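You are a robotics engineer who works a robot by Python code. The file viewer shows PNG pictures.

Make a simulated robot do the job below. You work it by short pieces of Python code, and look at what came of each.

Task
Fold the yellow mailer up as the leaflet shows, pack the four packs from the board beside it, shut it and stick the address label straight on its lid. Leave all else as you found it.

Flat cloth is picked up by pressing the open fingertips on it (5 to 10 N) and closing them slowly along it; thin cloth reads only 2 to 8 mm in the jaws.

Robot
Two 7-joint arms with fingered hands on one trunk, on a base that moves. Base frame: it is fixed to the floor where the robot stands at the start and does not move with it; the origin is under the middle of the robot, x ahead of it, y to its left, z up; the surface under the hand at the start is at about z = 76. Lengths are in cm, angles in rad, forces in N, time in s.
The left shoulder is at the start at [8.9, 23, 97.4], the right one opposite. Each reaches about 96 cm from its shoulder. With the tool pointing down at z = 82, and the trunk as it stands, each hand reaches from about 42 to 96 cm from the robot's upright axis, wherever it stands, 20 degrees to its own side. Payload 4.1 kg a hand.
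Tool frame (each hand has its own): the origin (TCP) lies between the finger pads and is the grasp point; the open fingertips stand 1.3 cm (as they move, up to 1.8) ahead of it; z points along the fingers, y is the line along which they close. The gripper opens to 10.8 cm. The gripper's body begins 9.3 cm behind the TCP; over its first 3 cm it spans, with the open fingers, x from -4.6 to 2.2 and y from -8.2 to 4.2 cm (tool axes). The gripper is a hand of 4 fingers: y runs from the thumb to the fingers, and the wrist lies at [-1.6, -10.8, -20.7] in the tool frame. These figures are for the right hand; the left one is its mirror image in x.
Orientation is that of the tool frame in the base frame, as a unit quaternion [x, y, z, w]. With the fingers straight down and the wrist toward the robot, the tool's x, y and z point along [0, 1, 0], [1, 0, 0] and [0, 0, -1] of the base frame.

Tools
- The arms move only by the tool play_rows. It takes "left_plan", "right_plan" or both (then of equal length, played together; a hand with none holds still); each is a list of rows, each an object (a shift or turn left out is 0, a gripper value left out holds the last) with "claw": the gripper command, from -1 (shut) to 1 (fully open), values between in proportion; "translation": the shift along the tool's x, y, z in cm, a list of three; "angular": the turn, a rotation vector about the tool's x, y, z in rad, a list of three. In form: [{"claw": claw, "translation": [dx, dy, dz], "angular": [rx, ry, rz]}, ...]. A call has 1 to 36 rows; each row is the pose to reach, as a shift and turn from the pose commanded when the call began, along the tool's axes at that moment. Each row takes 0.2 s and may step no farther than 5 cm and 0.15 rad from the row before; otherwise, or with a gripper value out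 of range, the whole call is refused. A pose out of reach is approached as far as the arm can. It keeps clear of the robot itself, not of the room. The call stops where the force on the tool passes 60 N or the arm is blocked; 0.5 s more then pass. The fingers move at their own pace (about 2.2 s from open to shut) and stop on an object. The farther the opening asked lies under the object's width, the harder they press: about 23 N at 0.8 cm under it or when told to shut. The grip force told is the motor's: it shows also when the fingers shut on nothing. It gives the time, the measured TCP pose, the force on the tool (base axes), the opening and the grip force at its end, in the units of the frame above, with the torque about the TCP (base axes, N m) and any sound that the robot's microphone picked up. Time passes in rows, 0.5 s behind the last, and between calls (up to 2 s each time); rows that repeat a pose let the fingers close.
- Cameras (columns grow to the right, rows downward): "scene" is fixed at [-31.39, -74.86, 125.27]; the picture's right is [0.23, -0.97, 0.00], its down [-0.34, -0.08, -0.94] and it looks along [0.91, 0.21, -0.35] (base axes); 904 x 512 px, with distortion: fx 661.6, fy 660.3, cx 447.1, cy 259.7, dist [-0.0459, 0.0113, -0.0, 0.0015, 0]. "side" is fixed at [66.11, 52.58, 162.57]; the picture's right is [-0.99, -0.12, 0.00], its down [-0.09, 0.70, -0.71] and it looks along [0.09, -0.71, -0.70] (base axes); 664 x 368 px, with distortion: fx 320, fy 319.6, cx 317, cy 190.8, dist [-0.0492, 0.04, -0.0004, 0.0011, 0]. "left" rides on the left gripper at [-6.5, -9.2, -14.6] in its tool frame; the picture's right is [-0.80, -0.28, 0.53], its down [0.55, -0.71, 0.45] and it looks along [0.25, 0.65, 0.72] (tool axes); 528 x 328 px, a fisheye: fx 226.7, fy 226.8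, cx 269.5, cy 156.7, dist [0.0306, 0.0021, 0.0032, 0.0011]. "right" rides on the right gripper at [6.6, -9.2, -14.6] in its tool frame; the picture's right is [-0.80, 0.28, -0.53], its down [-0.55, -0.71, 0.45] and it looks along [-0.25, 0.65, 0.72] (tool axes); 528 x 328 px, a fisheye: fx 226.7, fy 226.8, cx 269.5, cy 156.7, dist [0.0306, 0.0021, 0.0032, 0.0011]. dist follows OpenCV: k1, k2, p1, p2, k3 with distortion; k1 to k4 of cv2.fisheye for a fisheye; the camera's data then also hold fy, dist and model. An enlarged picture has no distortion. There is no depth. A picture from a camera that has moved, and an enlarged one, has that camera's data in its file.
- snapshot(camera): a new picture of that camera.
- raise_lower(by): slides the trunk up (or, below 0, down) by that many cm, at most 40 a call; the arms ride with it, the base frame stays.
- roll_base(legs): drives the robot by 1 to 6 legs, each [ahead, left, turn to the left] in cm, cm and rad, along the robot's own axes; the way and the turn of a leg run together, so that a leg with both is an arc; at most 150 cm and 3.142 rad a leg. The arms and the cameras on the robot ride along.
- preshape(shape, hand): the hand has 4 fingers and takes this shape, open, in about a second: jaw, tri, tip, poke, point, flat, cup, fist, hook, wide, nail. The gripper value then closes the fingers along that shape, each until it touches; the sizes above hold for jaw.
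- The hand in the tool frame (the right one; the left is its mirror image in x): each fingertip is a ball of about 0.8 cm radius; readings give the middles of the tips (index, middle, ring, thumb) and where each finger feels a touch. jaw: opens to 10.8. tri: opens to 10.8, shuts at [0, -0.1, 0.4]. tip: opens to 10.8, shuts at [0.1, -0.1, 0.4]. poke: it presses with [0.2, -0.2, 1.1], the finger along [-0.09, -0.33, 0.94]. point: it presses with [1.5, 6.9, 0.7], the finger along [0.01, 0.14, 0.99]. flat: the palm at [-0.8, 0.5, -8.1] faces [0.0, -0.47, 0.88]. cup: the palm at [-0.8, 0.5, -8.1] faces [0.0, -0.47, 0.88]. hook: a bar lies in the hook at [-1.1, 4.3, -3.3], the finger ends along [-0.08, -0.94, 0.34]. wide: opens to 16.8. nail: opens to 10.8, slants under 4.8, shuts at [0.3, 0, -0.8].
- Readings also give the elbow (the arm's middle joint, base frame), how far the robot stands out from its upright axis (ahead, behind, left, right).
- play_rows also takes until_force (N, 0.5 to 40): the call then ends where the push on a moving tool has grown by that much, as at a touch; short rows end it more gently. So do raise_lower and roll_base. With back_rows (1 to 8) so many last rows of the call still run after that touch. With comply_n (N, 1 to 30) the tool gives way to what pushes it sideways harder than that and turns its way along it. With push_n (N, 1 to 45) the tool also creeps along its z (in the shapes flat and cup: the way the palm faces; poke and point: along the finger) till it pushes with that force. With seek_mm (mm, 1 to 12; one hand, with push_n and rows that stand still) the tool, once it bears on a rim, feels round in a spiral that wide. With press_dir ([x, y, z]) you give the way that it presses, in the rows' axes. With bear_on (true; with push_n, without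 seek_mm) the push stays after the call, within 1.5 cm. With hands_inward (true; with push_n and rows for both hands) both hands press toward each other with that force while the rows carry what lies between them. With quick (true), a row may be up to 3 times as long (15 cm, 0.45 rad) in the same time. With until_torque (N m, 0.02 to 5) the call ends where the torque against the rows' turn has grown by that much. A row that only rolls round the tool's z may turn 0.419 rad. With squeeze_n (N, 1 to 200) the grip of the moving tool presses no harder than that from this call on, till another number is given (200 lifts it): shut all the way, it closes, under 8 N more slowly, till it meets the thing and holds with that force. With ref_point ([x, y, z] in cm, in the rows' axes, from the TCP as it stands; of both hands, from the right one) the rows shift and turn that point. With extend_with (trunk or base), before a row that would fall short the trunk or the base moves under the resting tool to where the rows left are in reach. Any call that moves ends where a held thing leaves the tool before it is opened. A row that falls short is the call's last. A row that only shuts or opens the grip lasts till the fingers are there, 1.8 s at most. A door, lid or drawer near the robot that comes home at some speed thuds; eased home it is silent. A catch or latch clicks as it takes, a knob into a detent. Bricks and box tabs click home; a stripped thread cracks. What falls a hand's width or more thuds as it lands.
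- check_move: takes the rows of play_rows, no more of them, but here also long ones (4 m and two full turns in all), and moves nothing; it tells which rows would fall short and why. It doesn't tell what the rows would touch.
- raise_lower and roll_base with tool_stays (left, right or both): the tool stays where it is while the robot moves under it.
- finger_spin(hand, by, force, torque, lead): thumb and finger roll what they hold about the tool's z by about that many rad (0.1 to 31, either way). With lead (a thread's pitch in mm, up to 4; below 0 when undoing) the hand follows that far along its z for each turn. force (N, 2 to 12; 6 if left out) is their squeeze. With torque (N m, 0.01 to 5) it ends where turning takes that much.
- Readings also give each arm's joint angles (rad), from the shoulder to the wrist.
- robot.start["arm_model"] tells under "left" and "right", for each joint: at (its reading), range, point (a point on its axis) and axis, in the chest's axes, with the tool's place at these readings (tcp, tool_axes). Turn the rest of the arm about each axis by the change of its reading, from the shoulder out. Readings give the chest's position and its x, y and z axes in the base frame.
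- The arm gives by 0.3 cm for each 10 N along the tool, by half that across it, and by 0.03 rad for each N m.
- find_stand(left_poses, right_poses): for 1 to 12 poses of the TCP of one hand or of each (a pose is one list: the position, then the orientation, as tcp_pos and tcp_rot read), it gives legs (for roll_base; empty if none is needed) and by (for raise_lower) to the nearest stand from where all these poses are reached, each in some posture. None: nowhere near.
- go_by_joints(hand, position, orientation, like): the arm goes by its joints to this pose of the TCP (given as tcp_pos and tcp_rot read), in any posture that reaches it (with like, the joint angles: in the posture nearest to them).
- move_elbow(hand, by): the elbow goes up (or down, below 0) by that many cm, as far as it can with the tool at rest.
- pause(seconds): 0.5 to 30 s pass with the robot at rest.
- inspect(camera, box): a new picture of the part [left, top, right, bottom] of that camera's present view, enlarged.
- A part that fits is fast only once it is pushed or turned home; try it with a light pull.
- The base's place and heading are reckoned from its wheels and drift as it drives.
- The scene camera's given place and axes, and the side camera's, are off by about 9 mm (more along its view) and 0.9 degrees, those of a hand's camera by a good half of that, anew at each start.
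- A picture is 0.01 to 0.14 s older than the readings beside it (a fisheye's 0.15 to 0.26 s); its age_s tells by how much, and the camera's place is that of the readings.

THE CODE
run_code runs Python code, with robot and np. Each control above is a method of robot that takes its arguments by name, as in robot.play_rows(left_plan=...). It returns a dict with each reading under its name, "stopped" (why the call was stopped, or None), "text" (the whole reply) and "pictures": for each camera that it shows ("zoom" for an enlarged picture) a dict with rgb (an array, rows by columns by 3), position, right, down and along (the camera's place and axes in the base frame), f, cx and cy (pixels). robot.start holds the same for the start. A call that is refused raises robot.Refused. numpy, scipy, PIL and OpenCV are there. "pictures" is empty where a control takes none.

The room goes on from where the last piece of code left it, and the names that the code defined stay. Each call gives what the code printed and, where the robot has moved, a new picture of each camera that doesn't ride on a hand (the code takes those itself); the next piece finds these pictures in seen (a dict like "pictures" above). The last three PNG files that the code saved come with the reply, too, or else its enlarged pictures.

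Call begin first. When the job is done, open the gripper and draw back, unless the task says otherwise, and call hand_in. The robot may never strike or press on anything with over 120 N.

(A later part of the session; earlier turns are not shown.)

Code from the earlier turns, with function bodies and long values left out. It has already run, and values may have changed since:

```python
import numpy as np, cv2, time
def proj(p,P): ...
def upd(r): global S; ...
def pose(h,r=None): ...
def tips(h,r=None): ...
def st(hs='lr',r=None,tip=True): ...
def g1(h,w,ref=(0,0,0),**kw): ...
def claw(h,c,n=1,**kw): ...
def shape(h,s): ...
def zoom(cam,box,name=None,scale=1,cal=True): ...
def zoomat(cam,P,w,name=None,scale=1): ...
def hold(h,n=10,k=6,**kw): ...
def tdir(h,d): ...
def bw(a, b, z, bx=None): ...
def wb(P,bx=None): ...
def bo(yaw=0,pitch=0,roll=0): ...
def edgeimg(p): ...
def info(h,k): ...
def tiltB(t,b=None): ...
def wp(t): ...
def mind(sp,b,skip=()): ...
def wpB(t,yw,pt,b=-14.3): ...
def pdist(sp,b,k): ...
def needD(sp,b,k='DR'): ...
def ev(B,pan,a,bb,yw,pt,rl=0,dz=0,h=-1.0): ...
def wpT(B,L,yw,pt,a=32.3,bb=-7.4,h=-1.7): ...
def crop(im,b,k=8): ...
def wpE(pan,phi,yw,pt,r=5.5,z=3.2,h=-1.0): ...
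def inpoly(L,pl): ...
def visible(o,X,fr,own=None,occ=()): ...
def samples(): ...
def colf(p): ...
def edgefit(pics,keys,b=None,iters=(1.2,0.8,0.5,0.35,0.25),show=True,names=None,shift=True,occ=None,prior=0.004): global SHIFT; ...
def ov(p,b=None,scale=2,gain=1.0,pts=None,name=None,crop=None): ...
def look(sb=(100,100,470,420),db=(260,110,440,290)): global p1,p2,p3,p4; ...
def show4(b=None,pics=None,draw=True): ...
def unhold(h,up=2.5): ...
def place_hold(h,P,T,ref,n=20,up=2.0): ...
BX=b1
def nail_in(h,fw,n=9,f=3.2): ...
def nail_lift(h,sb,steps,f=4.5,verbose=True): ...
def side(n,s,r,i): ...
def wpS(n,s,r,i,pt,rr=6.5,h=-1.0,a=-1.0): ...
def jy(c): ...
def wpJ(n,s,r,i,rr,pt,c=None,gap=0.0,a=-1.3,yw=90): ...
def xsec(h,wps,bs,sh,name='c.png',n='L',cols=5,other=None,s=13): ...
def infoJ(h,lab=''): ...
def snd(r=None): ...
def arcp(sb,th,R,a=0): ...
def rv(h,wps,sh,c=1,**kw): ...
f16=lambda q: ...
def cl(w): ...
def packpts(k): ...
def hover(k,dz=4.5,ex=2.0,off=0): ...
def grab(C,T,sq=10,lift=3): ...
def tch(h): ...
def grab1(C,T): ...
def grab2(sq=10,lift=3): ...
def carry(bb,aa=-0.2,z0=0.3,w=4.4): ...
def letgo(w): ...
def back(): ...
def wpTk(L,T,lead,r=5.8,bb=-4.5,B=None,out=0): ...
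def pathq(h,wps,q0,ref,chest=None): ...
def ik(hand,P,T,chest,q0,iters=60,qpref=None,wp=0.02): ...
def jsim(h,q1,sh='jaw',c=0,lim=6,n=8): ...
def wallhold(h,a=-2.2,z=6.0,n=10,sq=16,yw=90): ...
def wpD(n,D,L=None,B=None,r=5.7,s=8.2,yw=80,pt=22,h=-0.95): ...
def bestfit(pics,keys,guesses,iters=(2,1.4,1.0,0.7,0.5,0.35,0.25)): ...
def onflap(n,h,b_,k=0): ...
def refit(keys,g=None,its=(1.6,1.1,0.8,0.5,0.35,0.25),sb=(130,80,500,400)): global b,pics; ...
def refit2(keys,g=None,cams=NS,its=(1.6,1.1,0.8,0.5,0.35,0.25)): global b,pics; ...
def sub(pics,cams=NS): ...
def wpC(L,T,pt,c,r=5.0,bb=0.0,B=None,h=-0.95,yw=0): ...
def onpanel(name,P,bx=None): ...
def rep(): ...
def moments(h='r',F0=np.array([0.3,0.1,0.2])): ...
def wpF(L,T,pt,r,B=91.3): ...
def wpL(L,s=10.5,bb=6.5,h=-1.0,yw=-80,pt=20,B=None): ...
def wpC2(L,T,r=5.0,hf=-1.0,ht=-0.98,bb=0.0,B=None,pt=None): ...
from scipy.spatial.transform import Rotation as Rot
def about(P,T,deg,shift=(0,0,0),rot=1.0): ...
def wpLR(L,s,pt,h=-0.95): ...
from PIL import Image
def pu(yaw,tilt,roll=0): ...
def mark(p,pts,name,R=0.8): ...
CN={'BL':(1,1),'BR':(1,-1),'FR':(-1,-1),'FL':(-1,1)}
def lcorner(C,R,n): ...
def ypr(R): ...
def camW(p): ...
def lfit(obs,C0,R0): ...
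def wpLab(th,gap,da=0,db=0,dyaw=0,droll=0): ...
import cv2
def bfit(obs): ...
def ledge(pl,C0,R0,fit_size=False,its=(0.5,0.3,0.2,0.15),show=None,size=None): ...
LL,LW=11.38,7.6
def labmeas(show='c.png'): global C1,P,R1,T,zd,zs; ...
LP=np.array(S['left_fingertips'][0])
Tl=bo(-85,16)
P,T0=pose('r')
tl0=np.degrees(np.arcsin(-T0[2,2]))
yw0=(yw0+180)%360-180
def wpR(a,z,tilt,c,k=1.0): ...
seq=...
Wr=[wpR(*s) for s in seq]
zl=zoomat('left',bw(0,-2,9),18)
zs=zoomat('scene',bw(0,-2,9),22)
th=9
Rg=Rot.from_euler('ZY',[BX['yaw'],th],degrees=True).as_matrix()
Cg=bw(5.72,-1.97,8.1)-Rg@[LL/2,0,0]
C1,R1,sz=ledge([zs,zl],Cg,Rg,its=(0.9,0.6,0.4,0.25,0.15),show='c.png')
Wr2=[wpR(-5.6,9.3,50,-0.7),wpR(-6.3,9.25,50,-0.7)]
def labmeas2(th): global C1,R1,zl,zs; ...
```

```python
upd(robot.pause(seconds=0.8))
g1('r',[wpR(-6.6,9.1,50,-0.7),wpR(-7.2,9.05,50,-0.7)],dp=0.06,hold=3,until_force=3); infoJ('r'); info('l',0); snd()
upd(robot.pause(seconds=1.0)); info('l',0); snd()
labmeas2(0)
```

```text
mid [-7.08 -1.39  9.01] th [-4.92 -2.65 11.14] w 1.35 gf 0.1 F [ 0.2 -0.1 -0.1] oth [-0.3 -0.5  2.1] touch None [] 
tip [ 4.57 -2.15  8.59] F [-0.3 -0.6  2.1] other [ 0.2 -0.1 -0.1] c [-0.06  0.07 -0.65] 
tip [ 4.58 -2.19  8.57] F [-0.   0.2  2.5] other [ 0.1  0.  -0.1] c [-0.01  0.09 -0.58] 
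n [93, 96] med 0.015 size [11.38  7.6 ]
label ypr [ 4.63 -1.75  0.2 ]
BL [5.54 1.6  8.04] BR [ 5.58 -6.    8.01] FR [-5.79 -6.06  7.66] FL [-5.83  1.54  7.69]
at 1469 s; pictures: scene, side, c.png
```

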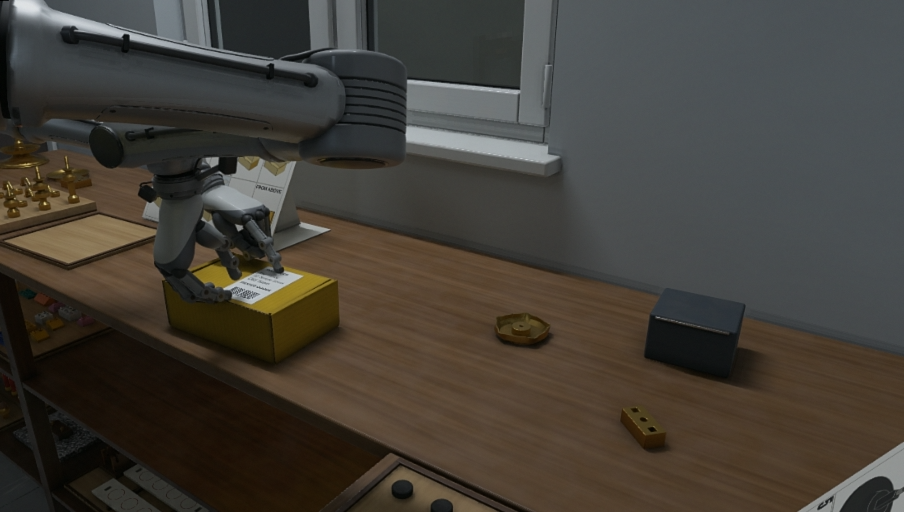

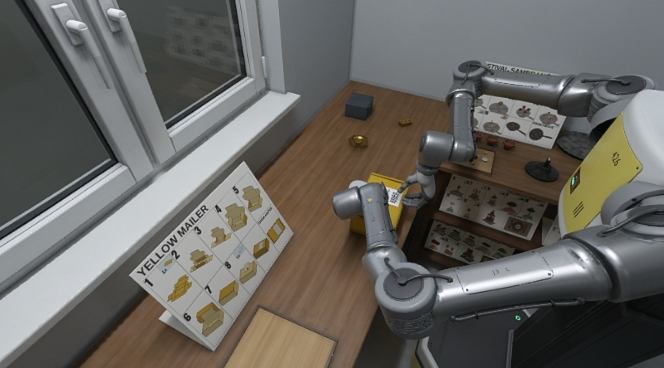

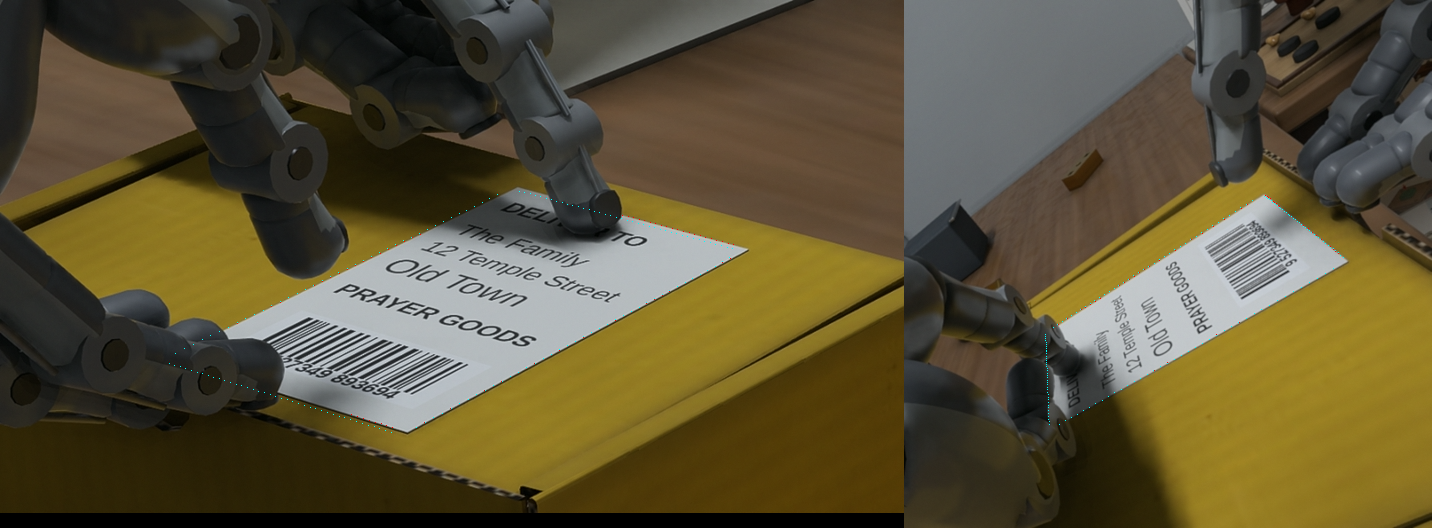

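```python
Wd=[wpR(-8.6,10,49,-0.7),wpR(-8.8,14,48,-0.7)]
assert rv('r',Wd,'jaw',-0.7,lim=1.5)
g1('r',Wd,dp=1.0)
P,T=pose('r'); Wd=[(np.array([58,-26,96.]),pu(-10,42),-0.7)]
assert rv('r',Wd,'jaw',-0.7,lim=3); g1('r',Wd,dp=2)
hold('l',8,10,press_dir=tdir('l',[0,0,-1])); info('l',0); snd()
def dab(a,bb,n=8,k=9):
    z0=8.05+0.03*(a-5.6)+0.6
    g1('l',[(bw(a,bb,z0+1.0),Tl)],LP,dp=1.2)
    g1('l',[(bw(a,bb,z0-0.5),Tl)],LP,dp=0.2,until_force=2)
    hold('l',n,k,press_dir=tdir('l',[0,0,-1])); print((a,bb),end=' '); info('l',0); snd()
    unhold('l',1.3)
unhold('l',1.3)
for a,bb in [(-0.1,-2.2),(-4.4,-2.2)]: dab(a,bb)
labmeas2(-1.7)
```

```text
0 ok m0.23 j4 q6 -1.4 ez117 
1 ok m0.17 j4 q6 -1.4 ez121 
0 ok m0.17 j4 q6 -1.3 ez126 
tip [ 4.61 -2.25  8.42] F [0.5 1.2 6. ] other [ 0.1  0.1 -0.2] c [ 0.    0.14 -0.5 ] 
(-0.1, -2.2) tip [-0.09 -2.25  8.25] F [-0.2  1.   5.5] other [-0.1 -0.1 -0. ] c [-0.03  0.01 -0.38] 
(-4.4, -2.2) tip [-4.55 -2.21  8.23] F [0.1 0.7 5.6] other [-0.  0. -0.] c [ 0.13  0.01 -0.43] 
n [102, 54] med 0.013 size [11.38  7.6 ]
label ypr [ 3.75 -2.64 -0.1 ]
BL [5.49 1.34 8.19] BR [ 5.42 -6.26  8.2 ] FR [-5.95 -6.15  7.68] FL [-5.87  1.45  7.66]
at 1495 s; pictures: scene, side, c.png
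```

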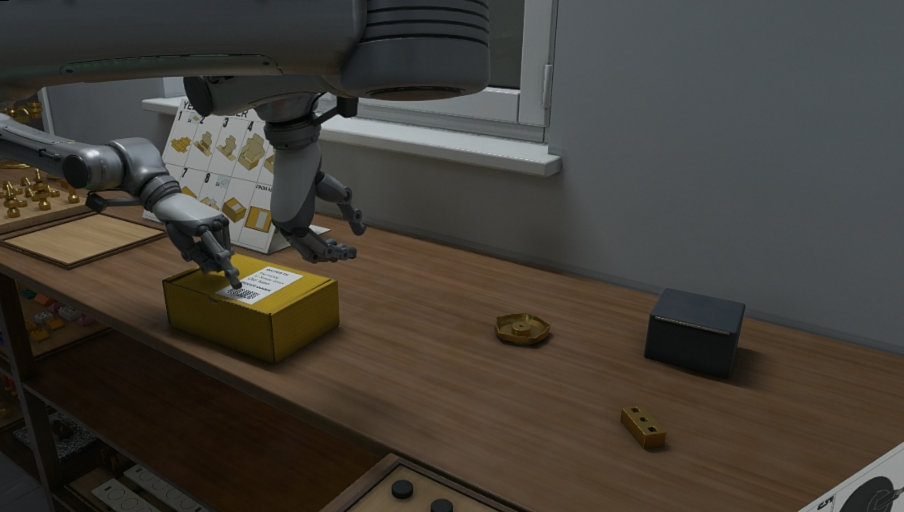

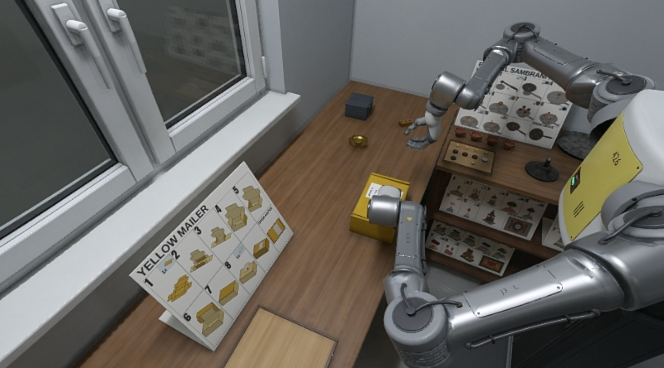

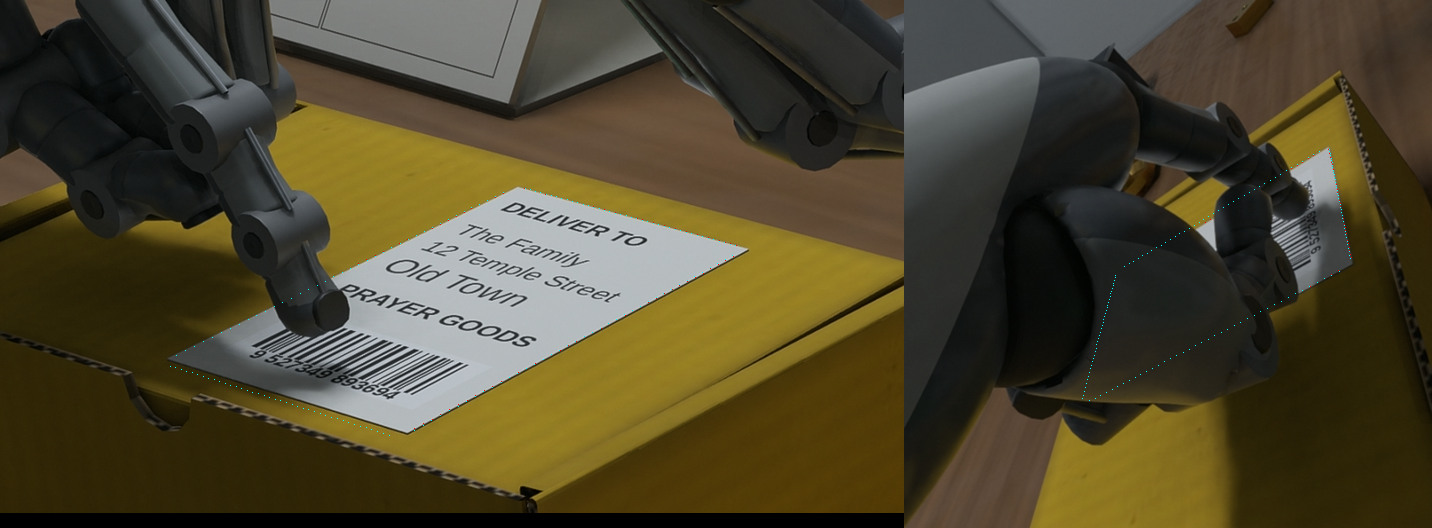

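```python
for a,bb in [(-4.6,0.5),(-4.6,-4.9),(4.4,-4.9),(4.4,0.5),(-0.1,-2.2)]: dab(a,bb,n=11,k=12)
g1('l',[(bw(0,2,13),Tl),(bw(2,22,18),bo(-75,14))],LP,dp=2,hold=2)
zs=zoomat('scene',bw(0,0,6),34); zd=zoomat('side',bw(0,0,7),40)
Rg=Rot.from_euler('ZY',[BX['yaw'],-1.7],degrees=True).as_matrix()
C1,R1,sz=ledge([zs,zd],bw(0,-2.1,7.95),Rg,its=(0.6,0.4,0.25,0.15),show='c.png'); print('label ypr',ypr(R1))
b=edgefit([zs,zd],['u','v','yaw','z'],dict(BX,L=91),iters=(0.5,0.35,0.25,0.2),shift=False)
for n in CN: print(n,wb(lcorner(C1,R1,n),b).round(2),end=' ')
print('centre',wb(C1,b).round(2))
```

```text
(-4.6, 0.5) tip [-4.61  0.29  8.07] F [0.  2.5 8.4] other [-0.1 -0.   0.1] c [ 0.01 -0.06 -0.41] 
(-4.6, -4.9) tip [-4.53 -5.11  8.16] F [-0.3  1.4  8.6] other [ 0.  -0.1 -0. ] c [-0.09  0.04 -0.49] 
(4.4, -4.9) tip [ 4.24 -5.04  8.4 ] F [-0.1  1.3  9.1] other [ 0.1 -0.   0. ] c [-0.02  0.16 -0.46] 
(4.4, 0.5) tip [4.32 0.34 8.32] F [-0.   1.4  8.7] other [ 0.2  0.3 -0. ] c [ 0.07  0.08 -0.33] 
(-0.1, -2.2) tip [ 0.02 -2.21  8.33] F [-0.5  2.3  9.1] other [ 0.1 -0.   0. ] c [-0.09  0.06 -0.53] 
n [160, 160] med 0.019 size [11.38  7.6 ]
label ypr [ 4.34 -1.77  0.01]
{'u': 58.54, 'v': -3.97, 'yaw': 4.58, 'z': 76.31} n 641 med 0.032 cam shifts {'scene': [0.0, 0.0, 0.0], 'side': [0.0, 0.0, 0.0]}
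BL [5.57 1.46 8.11] BR [ 5.54 -6.14  8.11] FR [-5.84 -6.09  7.75] FL [-5.81  1.51  7.76] centre [-0.13 -2.31  7.93]
at 1544 s; pictures: scene, side, c.png
```

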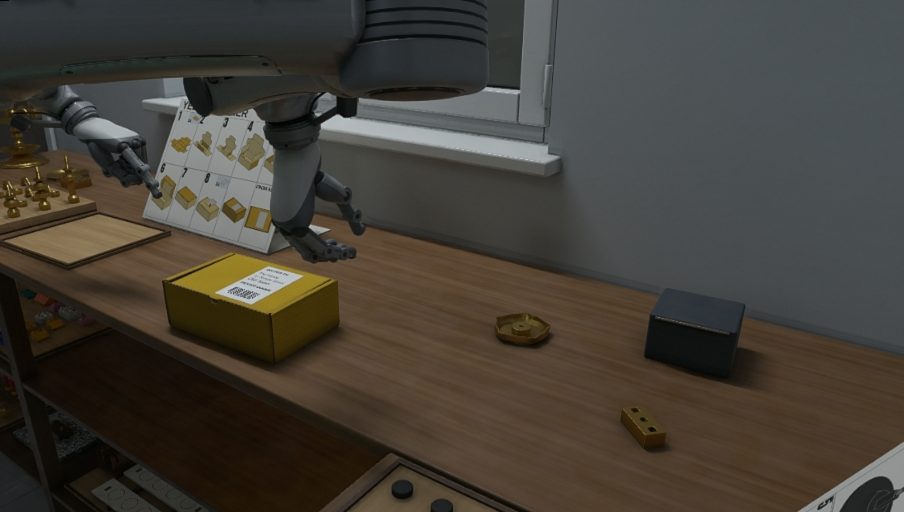

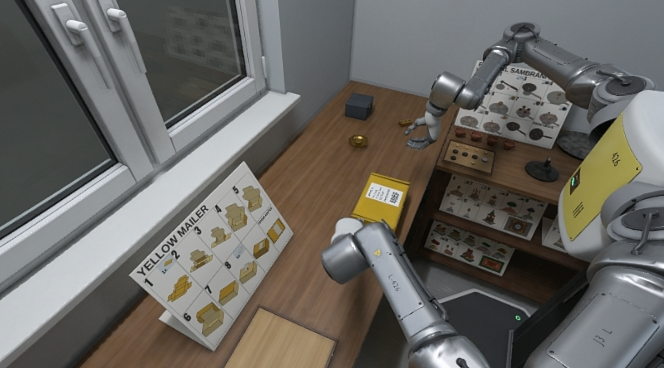

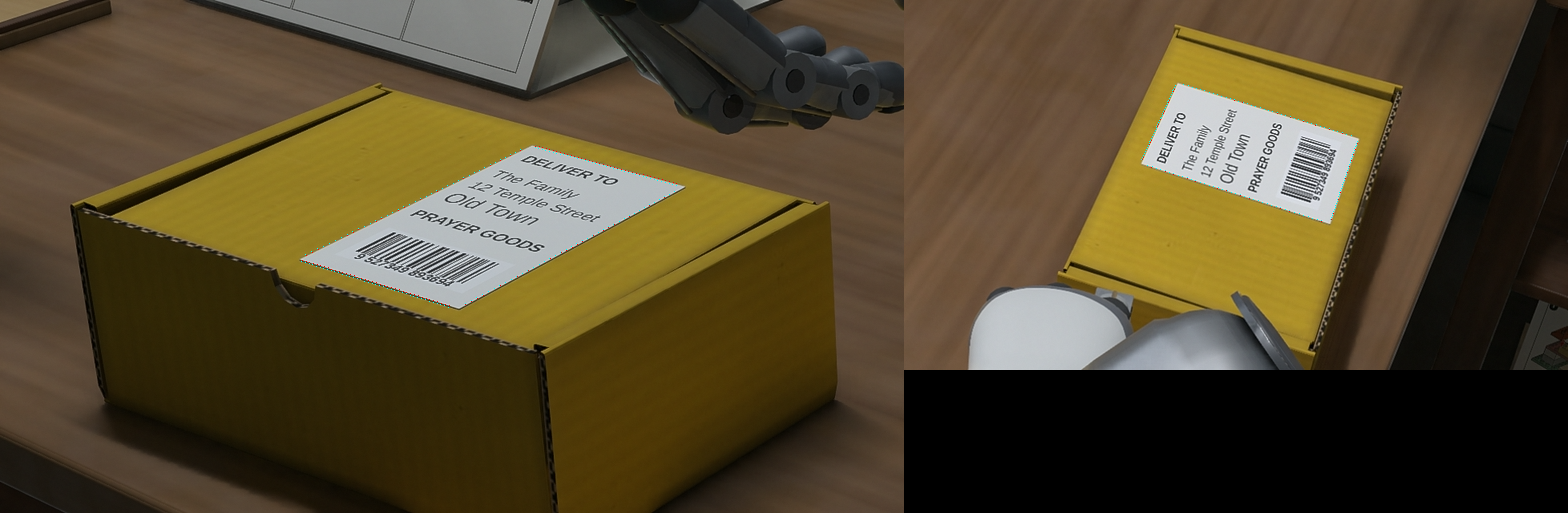

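```python
BX.update(u=b['u'],v=b['v'],yaw=b['yaw']); zs0=zoom('scene',(150,240,350,375))
g1('l',[(bw(0,4,13),Tl),(bw(-0.1,-2.5,9.5),Tl)],LP,dp=2)
g1('l',[(bw(-0.1,-2.5,8.0),Tl)],LP,dp=0.2,until_force=2)
hold('l',3,6,press_dir=tdir('l',[0,0,-1])); info('l',0)
d=tdir('l',bw(0,1,0)-bw(0,0,0))
rows=[{'translation':[float(x) for x in np.array(d)*0.6*min(1,(k+1)/8)]} for k in range(11)]
upd(robot.play_rows(left_plan=rows,push_n=3,bear_on=True,press_dir=tdir('l',[0,0,-1]))); info('l',0); snd()
unhold('l',1.5)
g1('l',[(bw(0,2,13),Tl),(bw(2,25,19),bo(-70,12))],LP,dp=2,hold=2)
zs=zoomat('scene',bw(0,0,6),34); zd=zoomat('side',bw(0,0,7),40)
C1,R1,sz=ledge([zs,zd],C1,R1,its=(0.7,0.4,0.25,0.15),show='c.png'); print('label ypr',ypr(R1))
b=edgefit([zs,zd],['u','v','yaw','z'],dict(BX,L=91),iters=(0.7,0.5,0.35,0.25,0.2),shift=False)
print('centre',wb(C1,b).round(2),C1.round(2))
zs1=zoom('scene',(150,240,350,375))
df=np.abs(zs1['rgb'].astype(int)-zs0['rgb'].astype(int)).max(2); Image.fromarray(np.clip(df*4,0,255).astype(np.uint8)).save('d.png')
```

```text
tip [-0.17 -2.37  8.32] F [-0.1  0.5  2.3] other [-0.2 -0.1 -0. ] c [-0.1   0.1  -0.45] 
tip [-0.2  -1.74  8.35] F [-0.2 -0.8  3.4] other [-0.  -0.2 -0.2] c [ 0.06 -0.   -0.54] 
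n [159, 160] med 0.018 size [11.38  7.6 ]
label ypr [ 4.35 -1.78  0.01]
{'u': 58.54, 'v': -3.96, 'yaw': 4.58, 'z': 76.31} n 662 med 0.032 cam shifts {'scene': [0.0, 0.0, 0.0], 'side': [0.0, 0.0, 0.0]}
centre [-0.14 -2.32  7.93] [58.59 -6.29 84.01]
at 1560 s; pictures: scene, side, c.png, d.png
```

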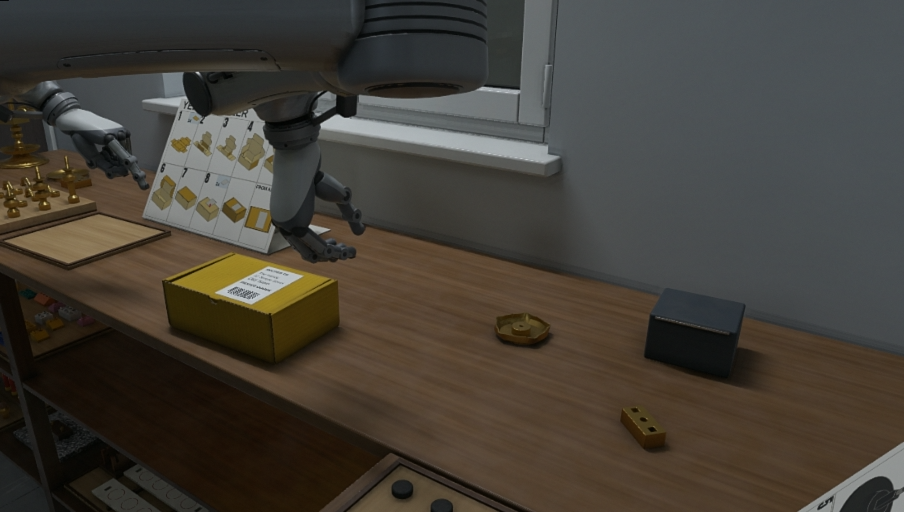

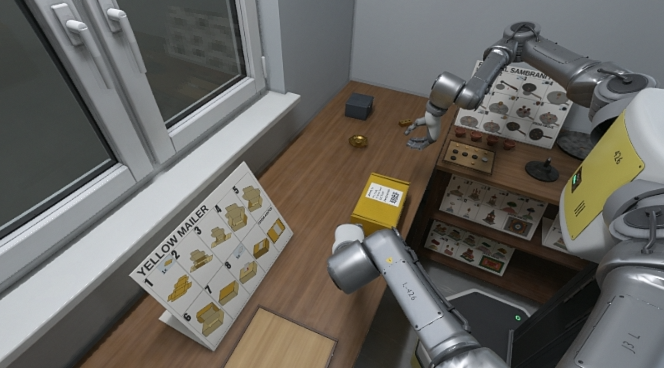

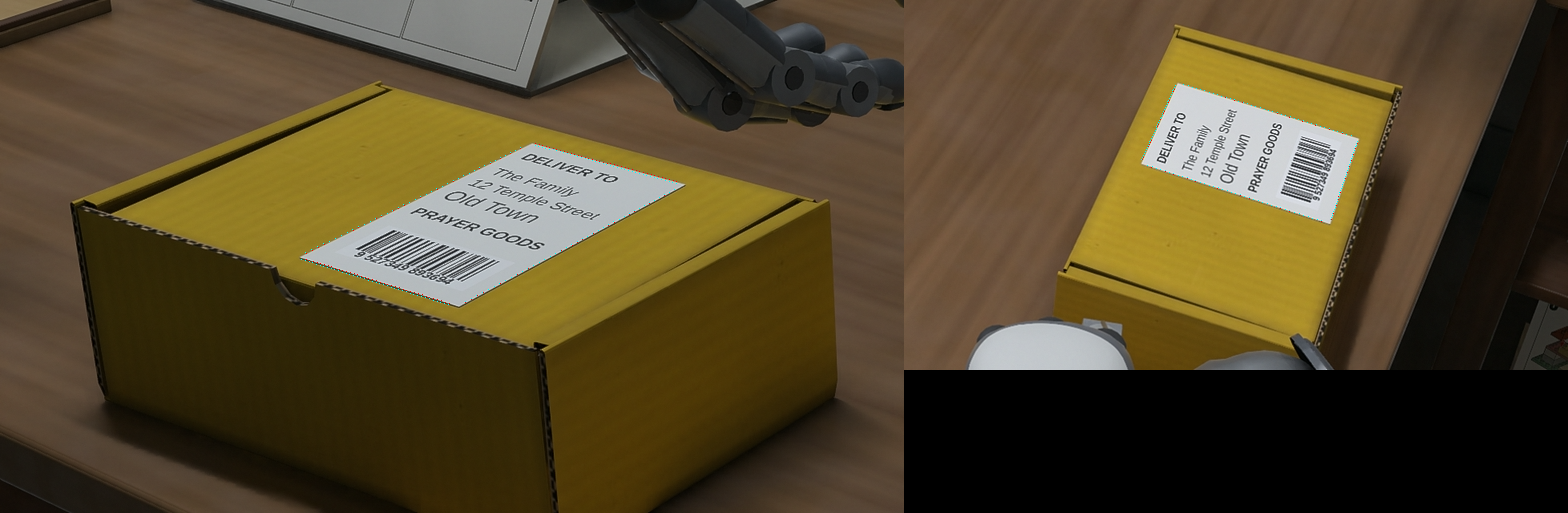

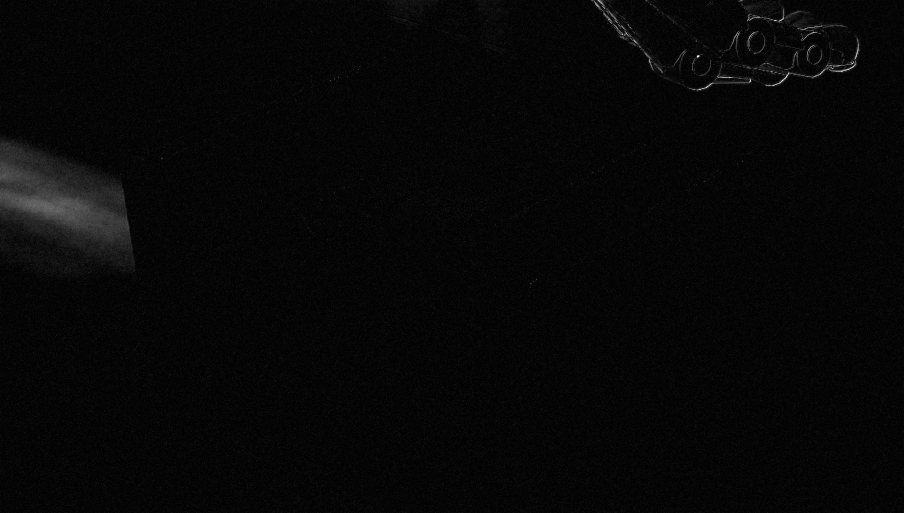

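```python
BOXZ=(215,255,335,335)
z0=zoom('scene',BOXZ)
def patchshift(z0,z1,Q,R=28):
    u_=np.ravel(proj(z0,Q)).round().astype(int); A=cv2.cvtColor(z0['rgb'],cv2.COLOR_RGB2GRAY).astype(np.float32); B_=cv2.cvtColor(z1['rgb'],cv2.COLOR_RGB2GRAY).astype(np.float32)
    M=45; t=A[u_[1]-R:u_[1]+R,u_[0]-R:u_[0]+R]; y0=max(0,u_[1]-R-M); x0=max(0,u_[0]-R-M)
    r=cv2.matchTemplate(B_[y0:u_[1]+R+M,x0:u_[0]+R+M],t,cv2.TM_CCOEFF_NORMED); _,mx,_,loc=cv2.minMaxLoc(r)
    sc=z0['f']/np.linalg.norm(Q-camW(z0))
    return (np.array([loc[0]+x0-(u_[0]-R),loc[1]+y0-(u_[1]-R)])/sc).round(2),round(mx,2)
Ql=lcorner(C1,R1,'FR'); Qb=bw(-7.2,-11.2,8)
g1('l',[(bw(0,4,13),Tl),(bw(-0.1,-2.5,9.5),Tl)],LP,dp=2)
g1('l',[(bw(-0.1,-2.5,8.0),Tl)],LP,dp=0.2,until_force=2)
hold('l',16,16,press_dir=tdir('l',[0,0,-1])); info('l',0); snd()
upd(robot.pause(seconds=2)); info('l',0); snd()
hold('l',6,10,press_dir=tdir('l',[0,0,-1])); info('l',0)
for i in range(5):
    d=np.array(tdir('l',bw(0,1,0)-bw(0,0,0)))
    rows=[{'translation':[float(x) for x in d*0.25*min(1,(k+1)/3)]} for k in range(5)]
    upd(robot.play_rows(left_plan=rows,push_n=6,bear_on=True,press_dir=tdir('l',[0,0,-1]))); info('l',0)
    z1=zoom('scene',BOXZ); sl,sb_=patchshift(z0,z1,Ql),patchshift(z0,z1,Qb); print('   label',sl,'box',sb_)
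    if np.linalg.norm(sl[0])>0.2: break
Image.fromarray(z1['rgb']).save('c.png')
```

```text
tip [-0.17 -2.63  8.04] F [ 0.4  3.5 13.4] other [ 0.  -0.1  0.1] c [ 0.07  0.06 -0.4 ] 
tip [-0.23 -2.52  8.15] F [ 0.9  0.9 16.3] other [-0.  -0.2  0.1] c [-0.    0.08 -0.49] 
tip [-0.36 -2.32  8.3 ] F [ 0.7 -2.2  9.3] other [-0.1 -0.2 -0. ] c [ 0.12  0.13 -0.49] 
tip [-0.35 -2.34  8.35] F [ 0.5 -1.4  4.4] other [ 0.  -0.3  0.4] c [ 0.01  0.01 -0.56] 
   label (array([0., 0.]), 0.99) box (array([0., 0.]), 1.0)
tip [-0.19 -2.07  8.33] F [ 0.1 -2.2  5. ] other [-0.2 -0.  -0.4] c [-0.01 -0.18 -0.46] 
   label (array([0., 0.]), 0.99) box (array([0., 0.]), 1.0)
tip [-0.25 -2.    8.43] F [ 0.4 -2.4  6.3] other [-0.3 -0.1 -0.1] c [-0.    0.07 -0.48] 
   label (array([0., 0.]), 0.99) box (array([0., 0.]), 1.0)
tip [-0.22 -1.6   8.52] F [ 0.1 -2.7  6.7] other [ 0.4 -0.   0.1] c [-0.06 -0.01 -0.55] 
   label (array([0., 0.]), 1.0) box (array([0., 0.]), 1.0)
tip [-0.31 -1.45  8.4 ] F [ 0.  -2.6  6. ] other [0.1 0.1 0.1] c [ 0.02 -0.04 -0.51] 
   label (array([0., 0.]), 1.0) box (array([0., 0.]), 1.0)
at 1580 s; pictures: scene, side, c.png
```

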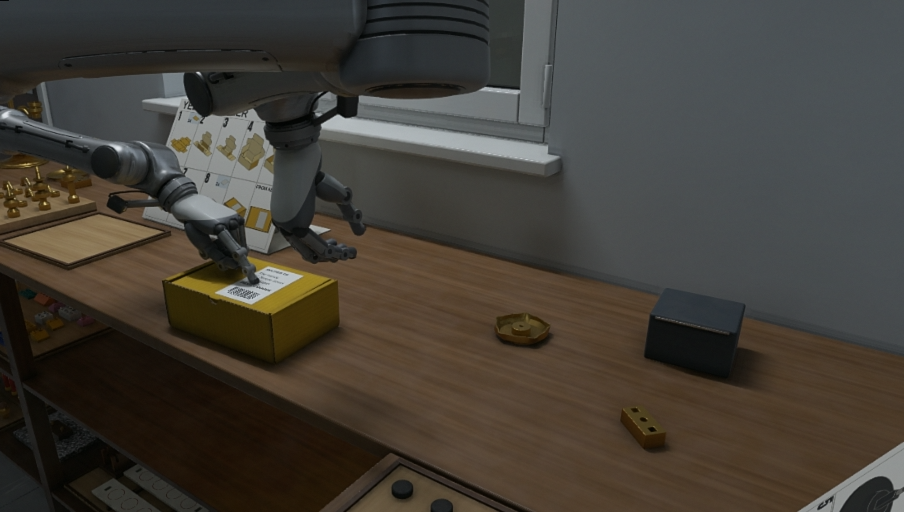

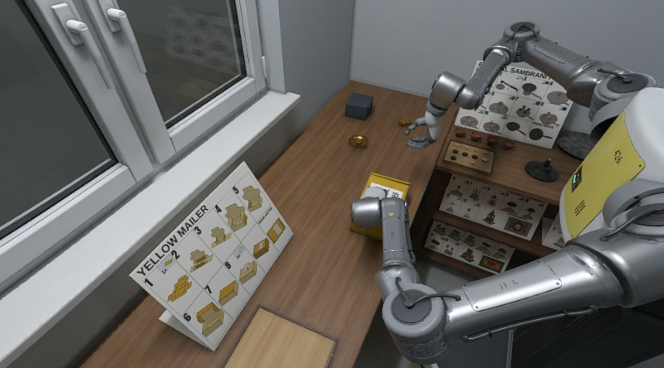

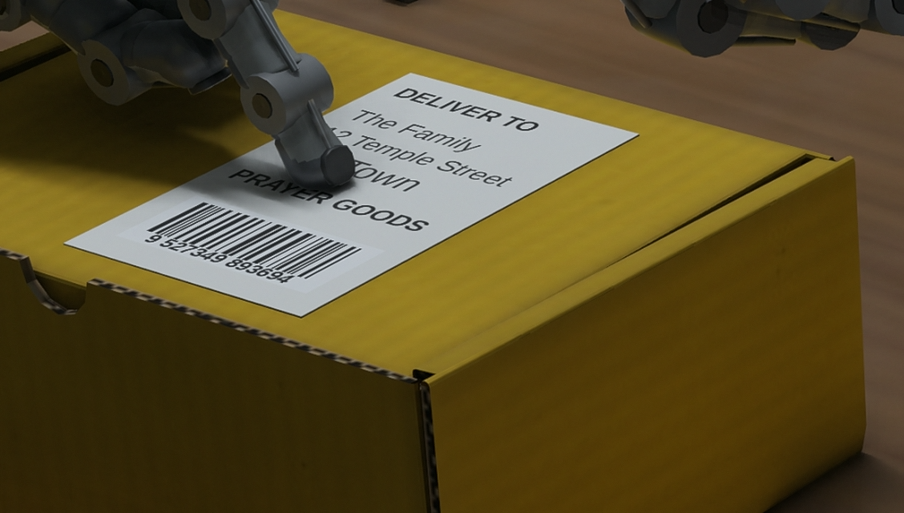

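```python
unhold('l',1.5)
Wd=[(bw(0,2,13.5),Tl),(bw(0,22,19),bo(-70,12)),(bw(-3,30,20),bo(-62,10))]
assert rv('l',Wd,'point',ref=LP,lim=2); g1('l',Wd,LP,dp=2,hold=1)
upd(robot.raise_lower(by=12))
shape('l','jaw'); claw('l',1,4,squeeze_n=200); claw('r',1,10,squeeze_n=200)
P,T=pose('r'); Wd=[(np.array([54,-36,105.]),pu(-18,38),1)]
if rv('r',Wd,'jaw',1,lim=3): g1('r',Wd,dp=2)
upd(robot.pause(seconds=15)); st(); snd()
s1=robot.snapshot(camera='scene')['pictures']['scene']['rgb']; d1=robot.snapshot(camera='side')['pictures']['side']['rgb']
s0=robot.start['pictures']['scene']['rgb']; d0=robot.start['pictures']['side']['rgb']
Image.fromarray(np.concatenate([s0,s1],1)).save('c.png'); Image.fromarray(np.concatenate([d0,d1],1)).resize((1992,552),Image.LANCZOS).save('d.png')
zs=zoomat('scene',bw(0,0,5),36); zd=zoomat('side',bw(0,0,6),40)
C1,R1,sz=ledge([zs,zd],C1,R1,its=(0.5,0.3,0.2,0.15),show='e.png'); print('label ypr',ypr(R1))
b=edgefit([zs,zd],['u','v','yaw','z','F','B'],dict(BX,L=91),iters=(0.5,0.35,0.25,0.2),shift=False); print('centre',wb(C1,b).round(2))
```

```text
0 ok m0.56 j4 q6 -0.6 ez111 
1 ok m0.33 j4 q6 -0.6 ez120 
2 ok m0.23 j4 q6 -0.5 ez125 
0 ok m0.10 j4 q6 -1.2 ez136 
l P [ 50.82  32.27 107.03] ypr [ 32.4  -0.2 169.8] F [ 0.1  0.7 -0.3] w 10.41 gf 0.2 jaw q [ 0.75  1.68 -1.08  2.29  1.77 -0.39 -0.41] elb [ 17.  61. 140.]
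   tips [[53.31, 26.57, 107.74], [54.97, 27.64, 107.75], [56.45, 28.57, 108.12], [48.18, 37.73, 105.78]]
r P [ 53.92 -36.1  105.03] ypr [-107.8   -0.1 -128.1] F [-0.4 -0.1  0.7] w 10.59 gf 0.0 jaw q [ 1.04  1.45 -1.42  2.42  1.   -1.23 -1.49] elb [ 26. -58. 137.]
   tips [[50.48, -36.01, 100.13], [50.93, -34.22, 99.94], [51.12, -32.26, 100.27], [57.86, -36.59, 109.63]]
   >> None ['left_mean force: [0.01, 0.03, -0.02]', 'right_mean force: [0.0, 0.02, -0.01]']
n [159, 160] med 0.018 size [11.38  7.6 ]
label ypr [ 4.36 -1.78 -0.01]
{'u': 58.59, 'v': -3.94, 'yaw': 4.34, 'z': 76.3, 'F': 91.02, 'B': 91.41} n 682 med 0.027 cam shifts {'scene': [0.0, 0.0, 0.0], 'side': [0.0, 0.0, 0.0]}
centre [-0.18 -2.33  7.93]
at 1612 s; pictures: scene, side, c.png, d.png, e.png
```

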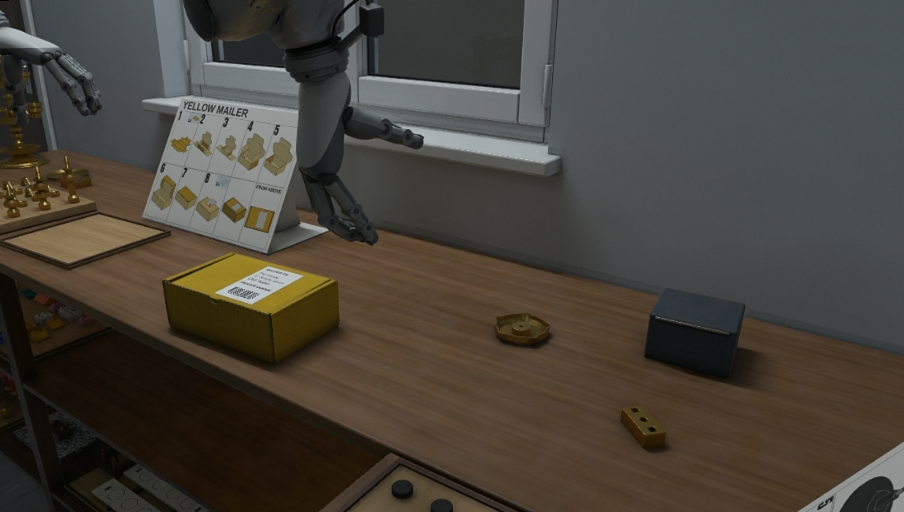

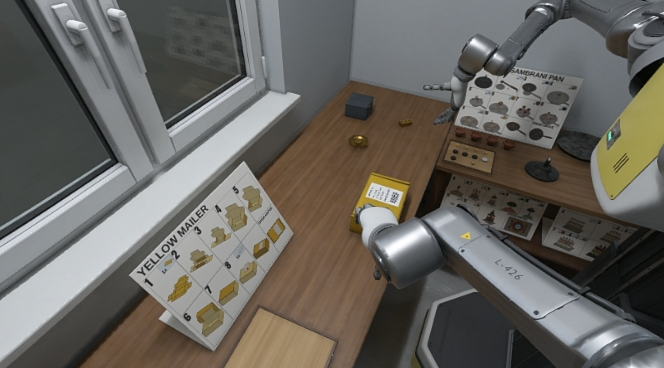

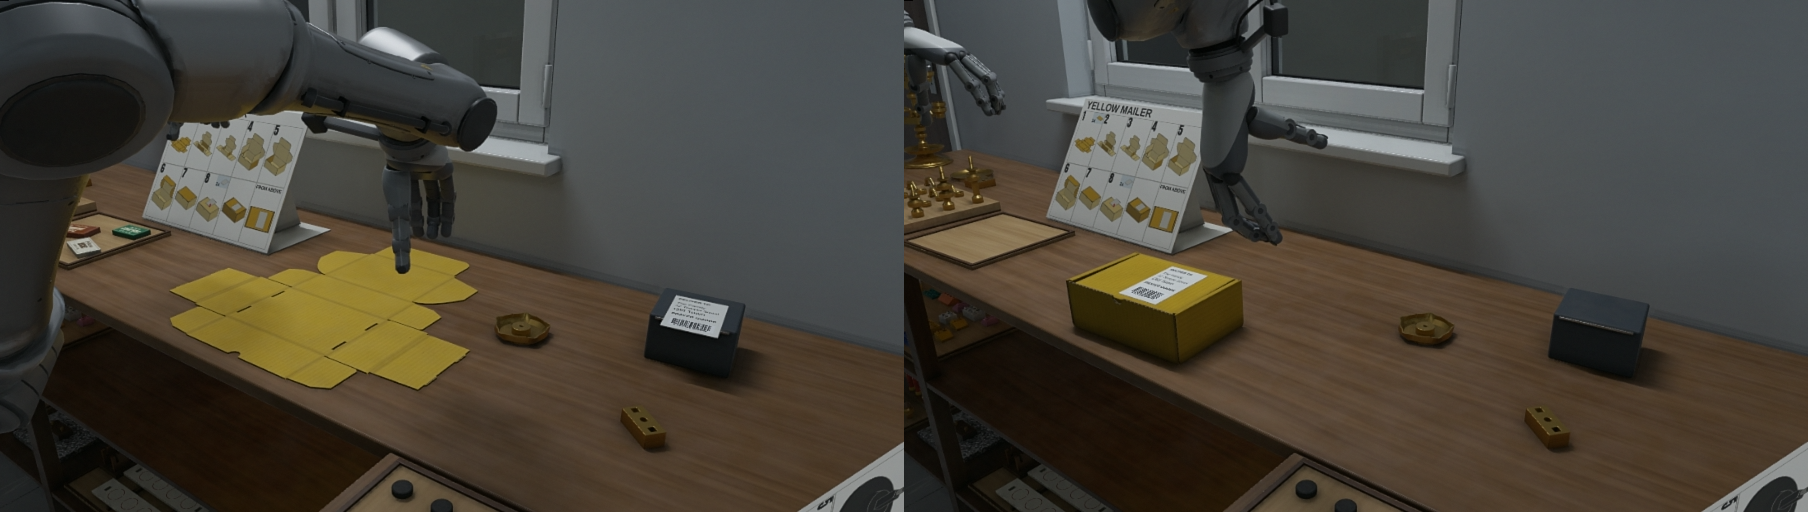

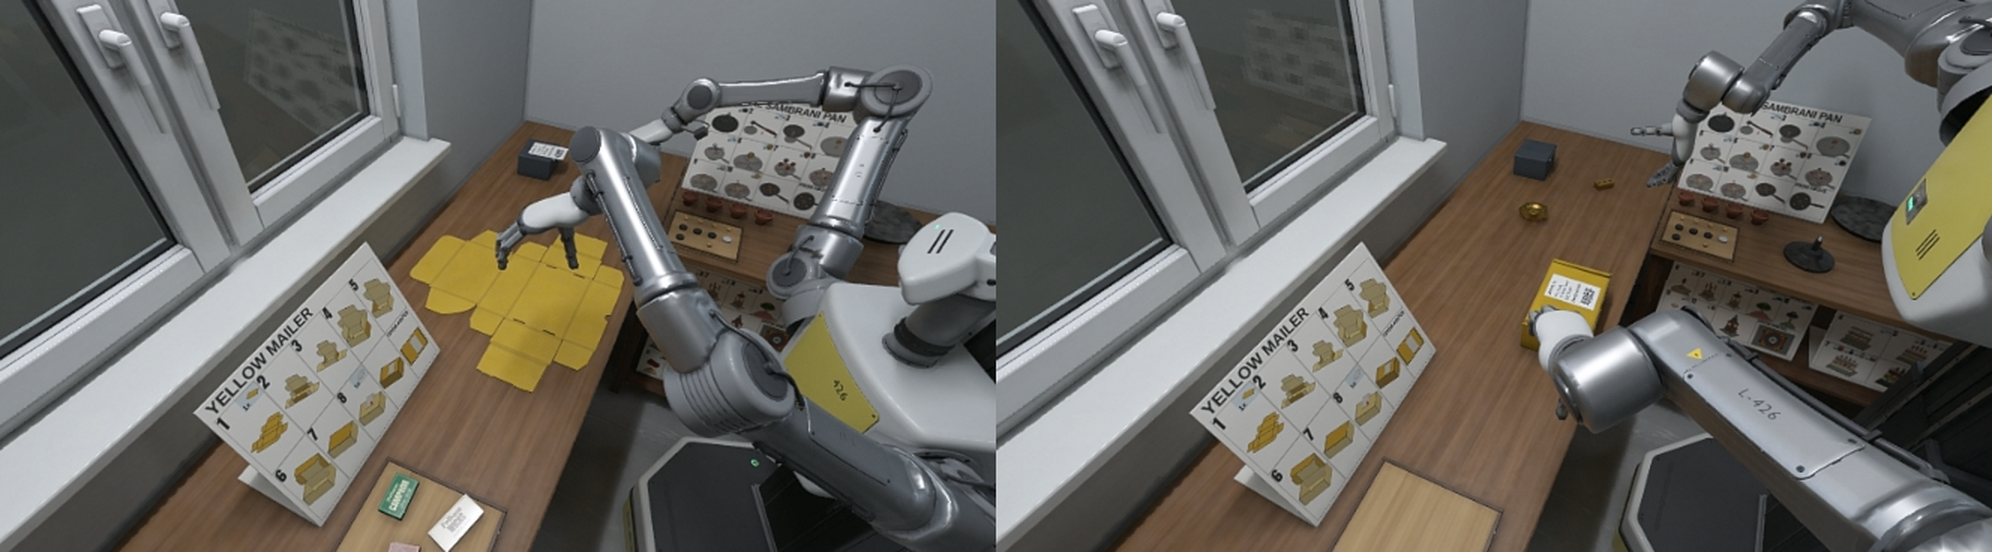

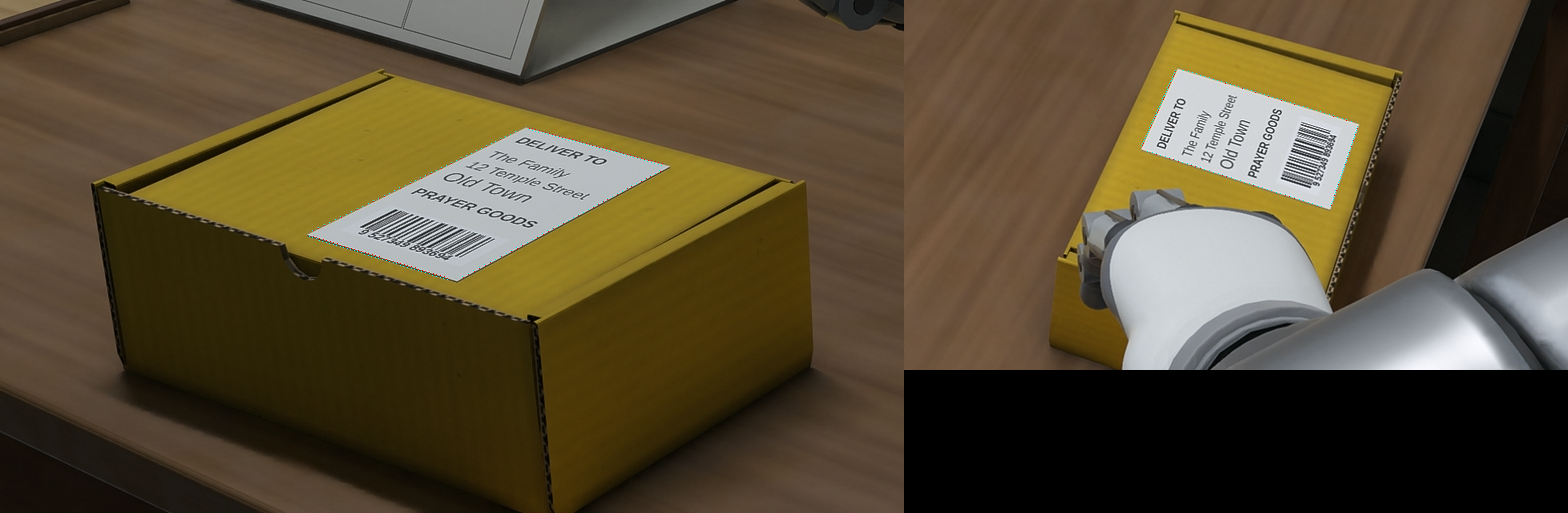

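Request:
hand_in()

```text
Handed in.
```

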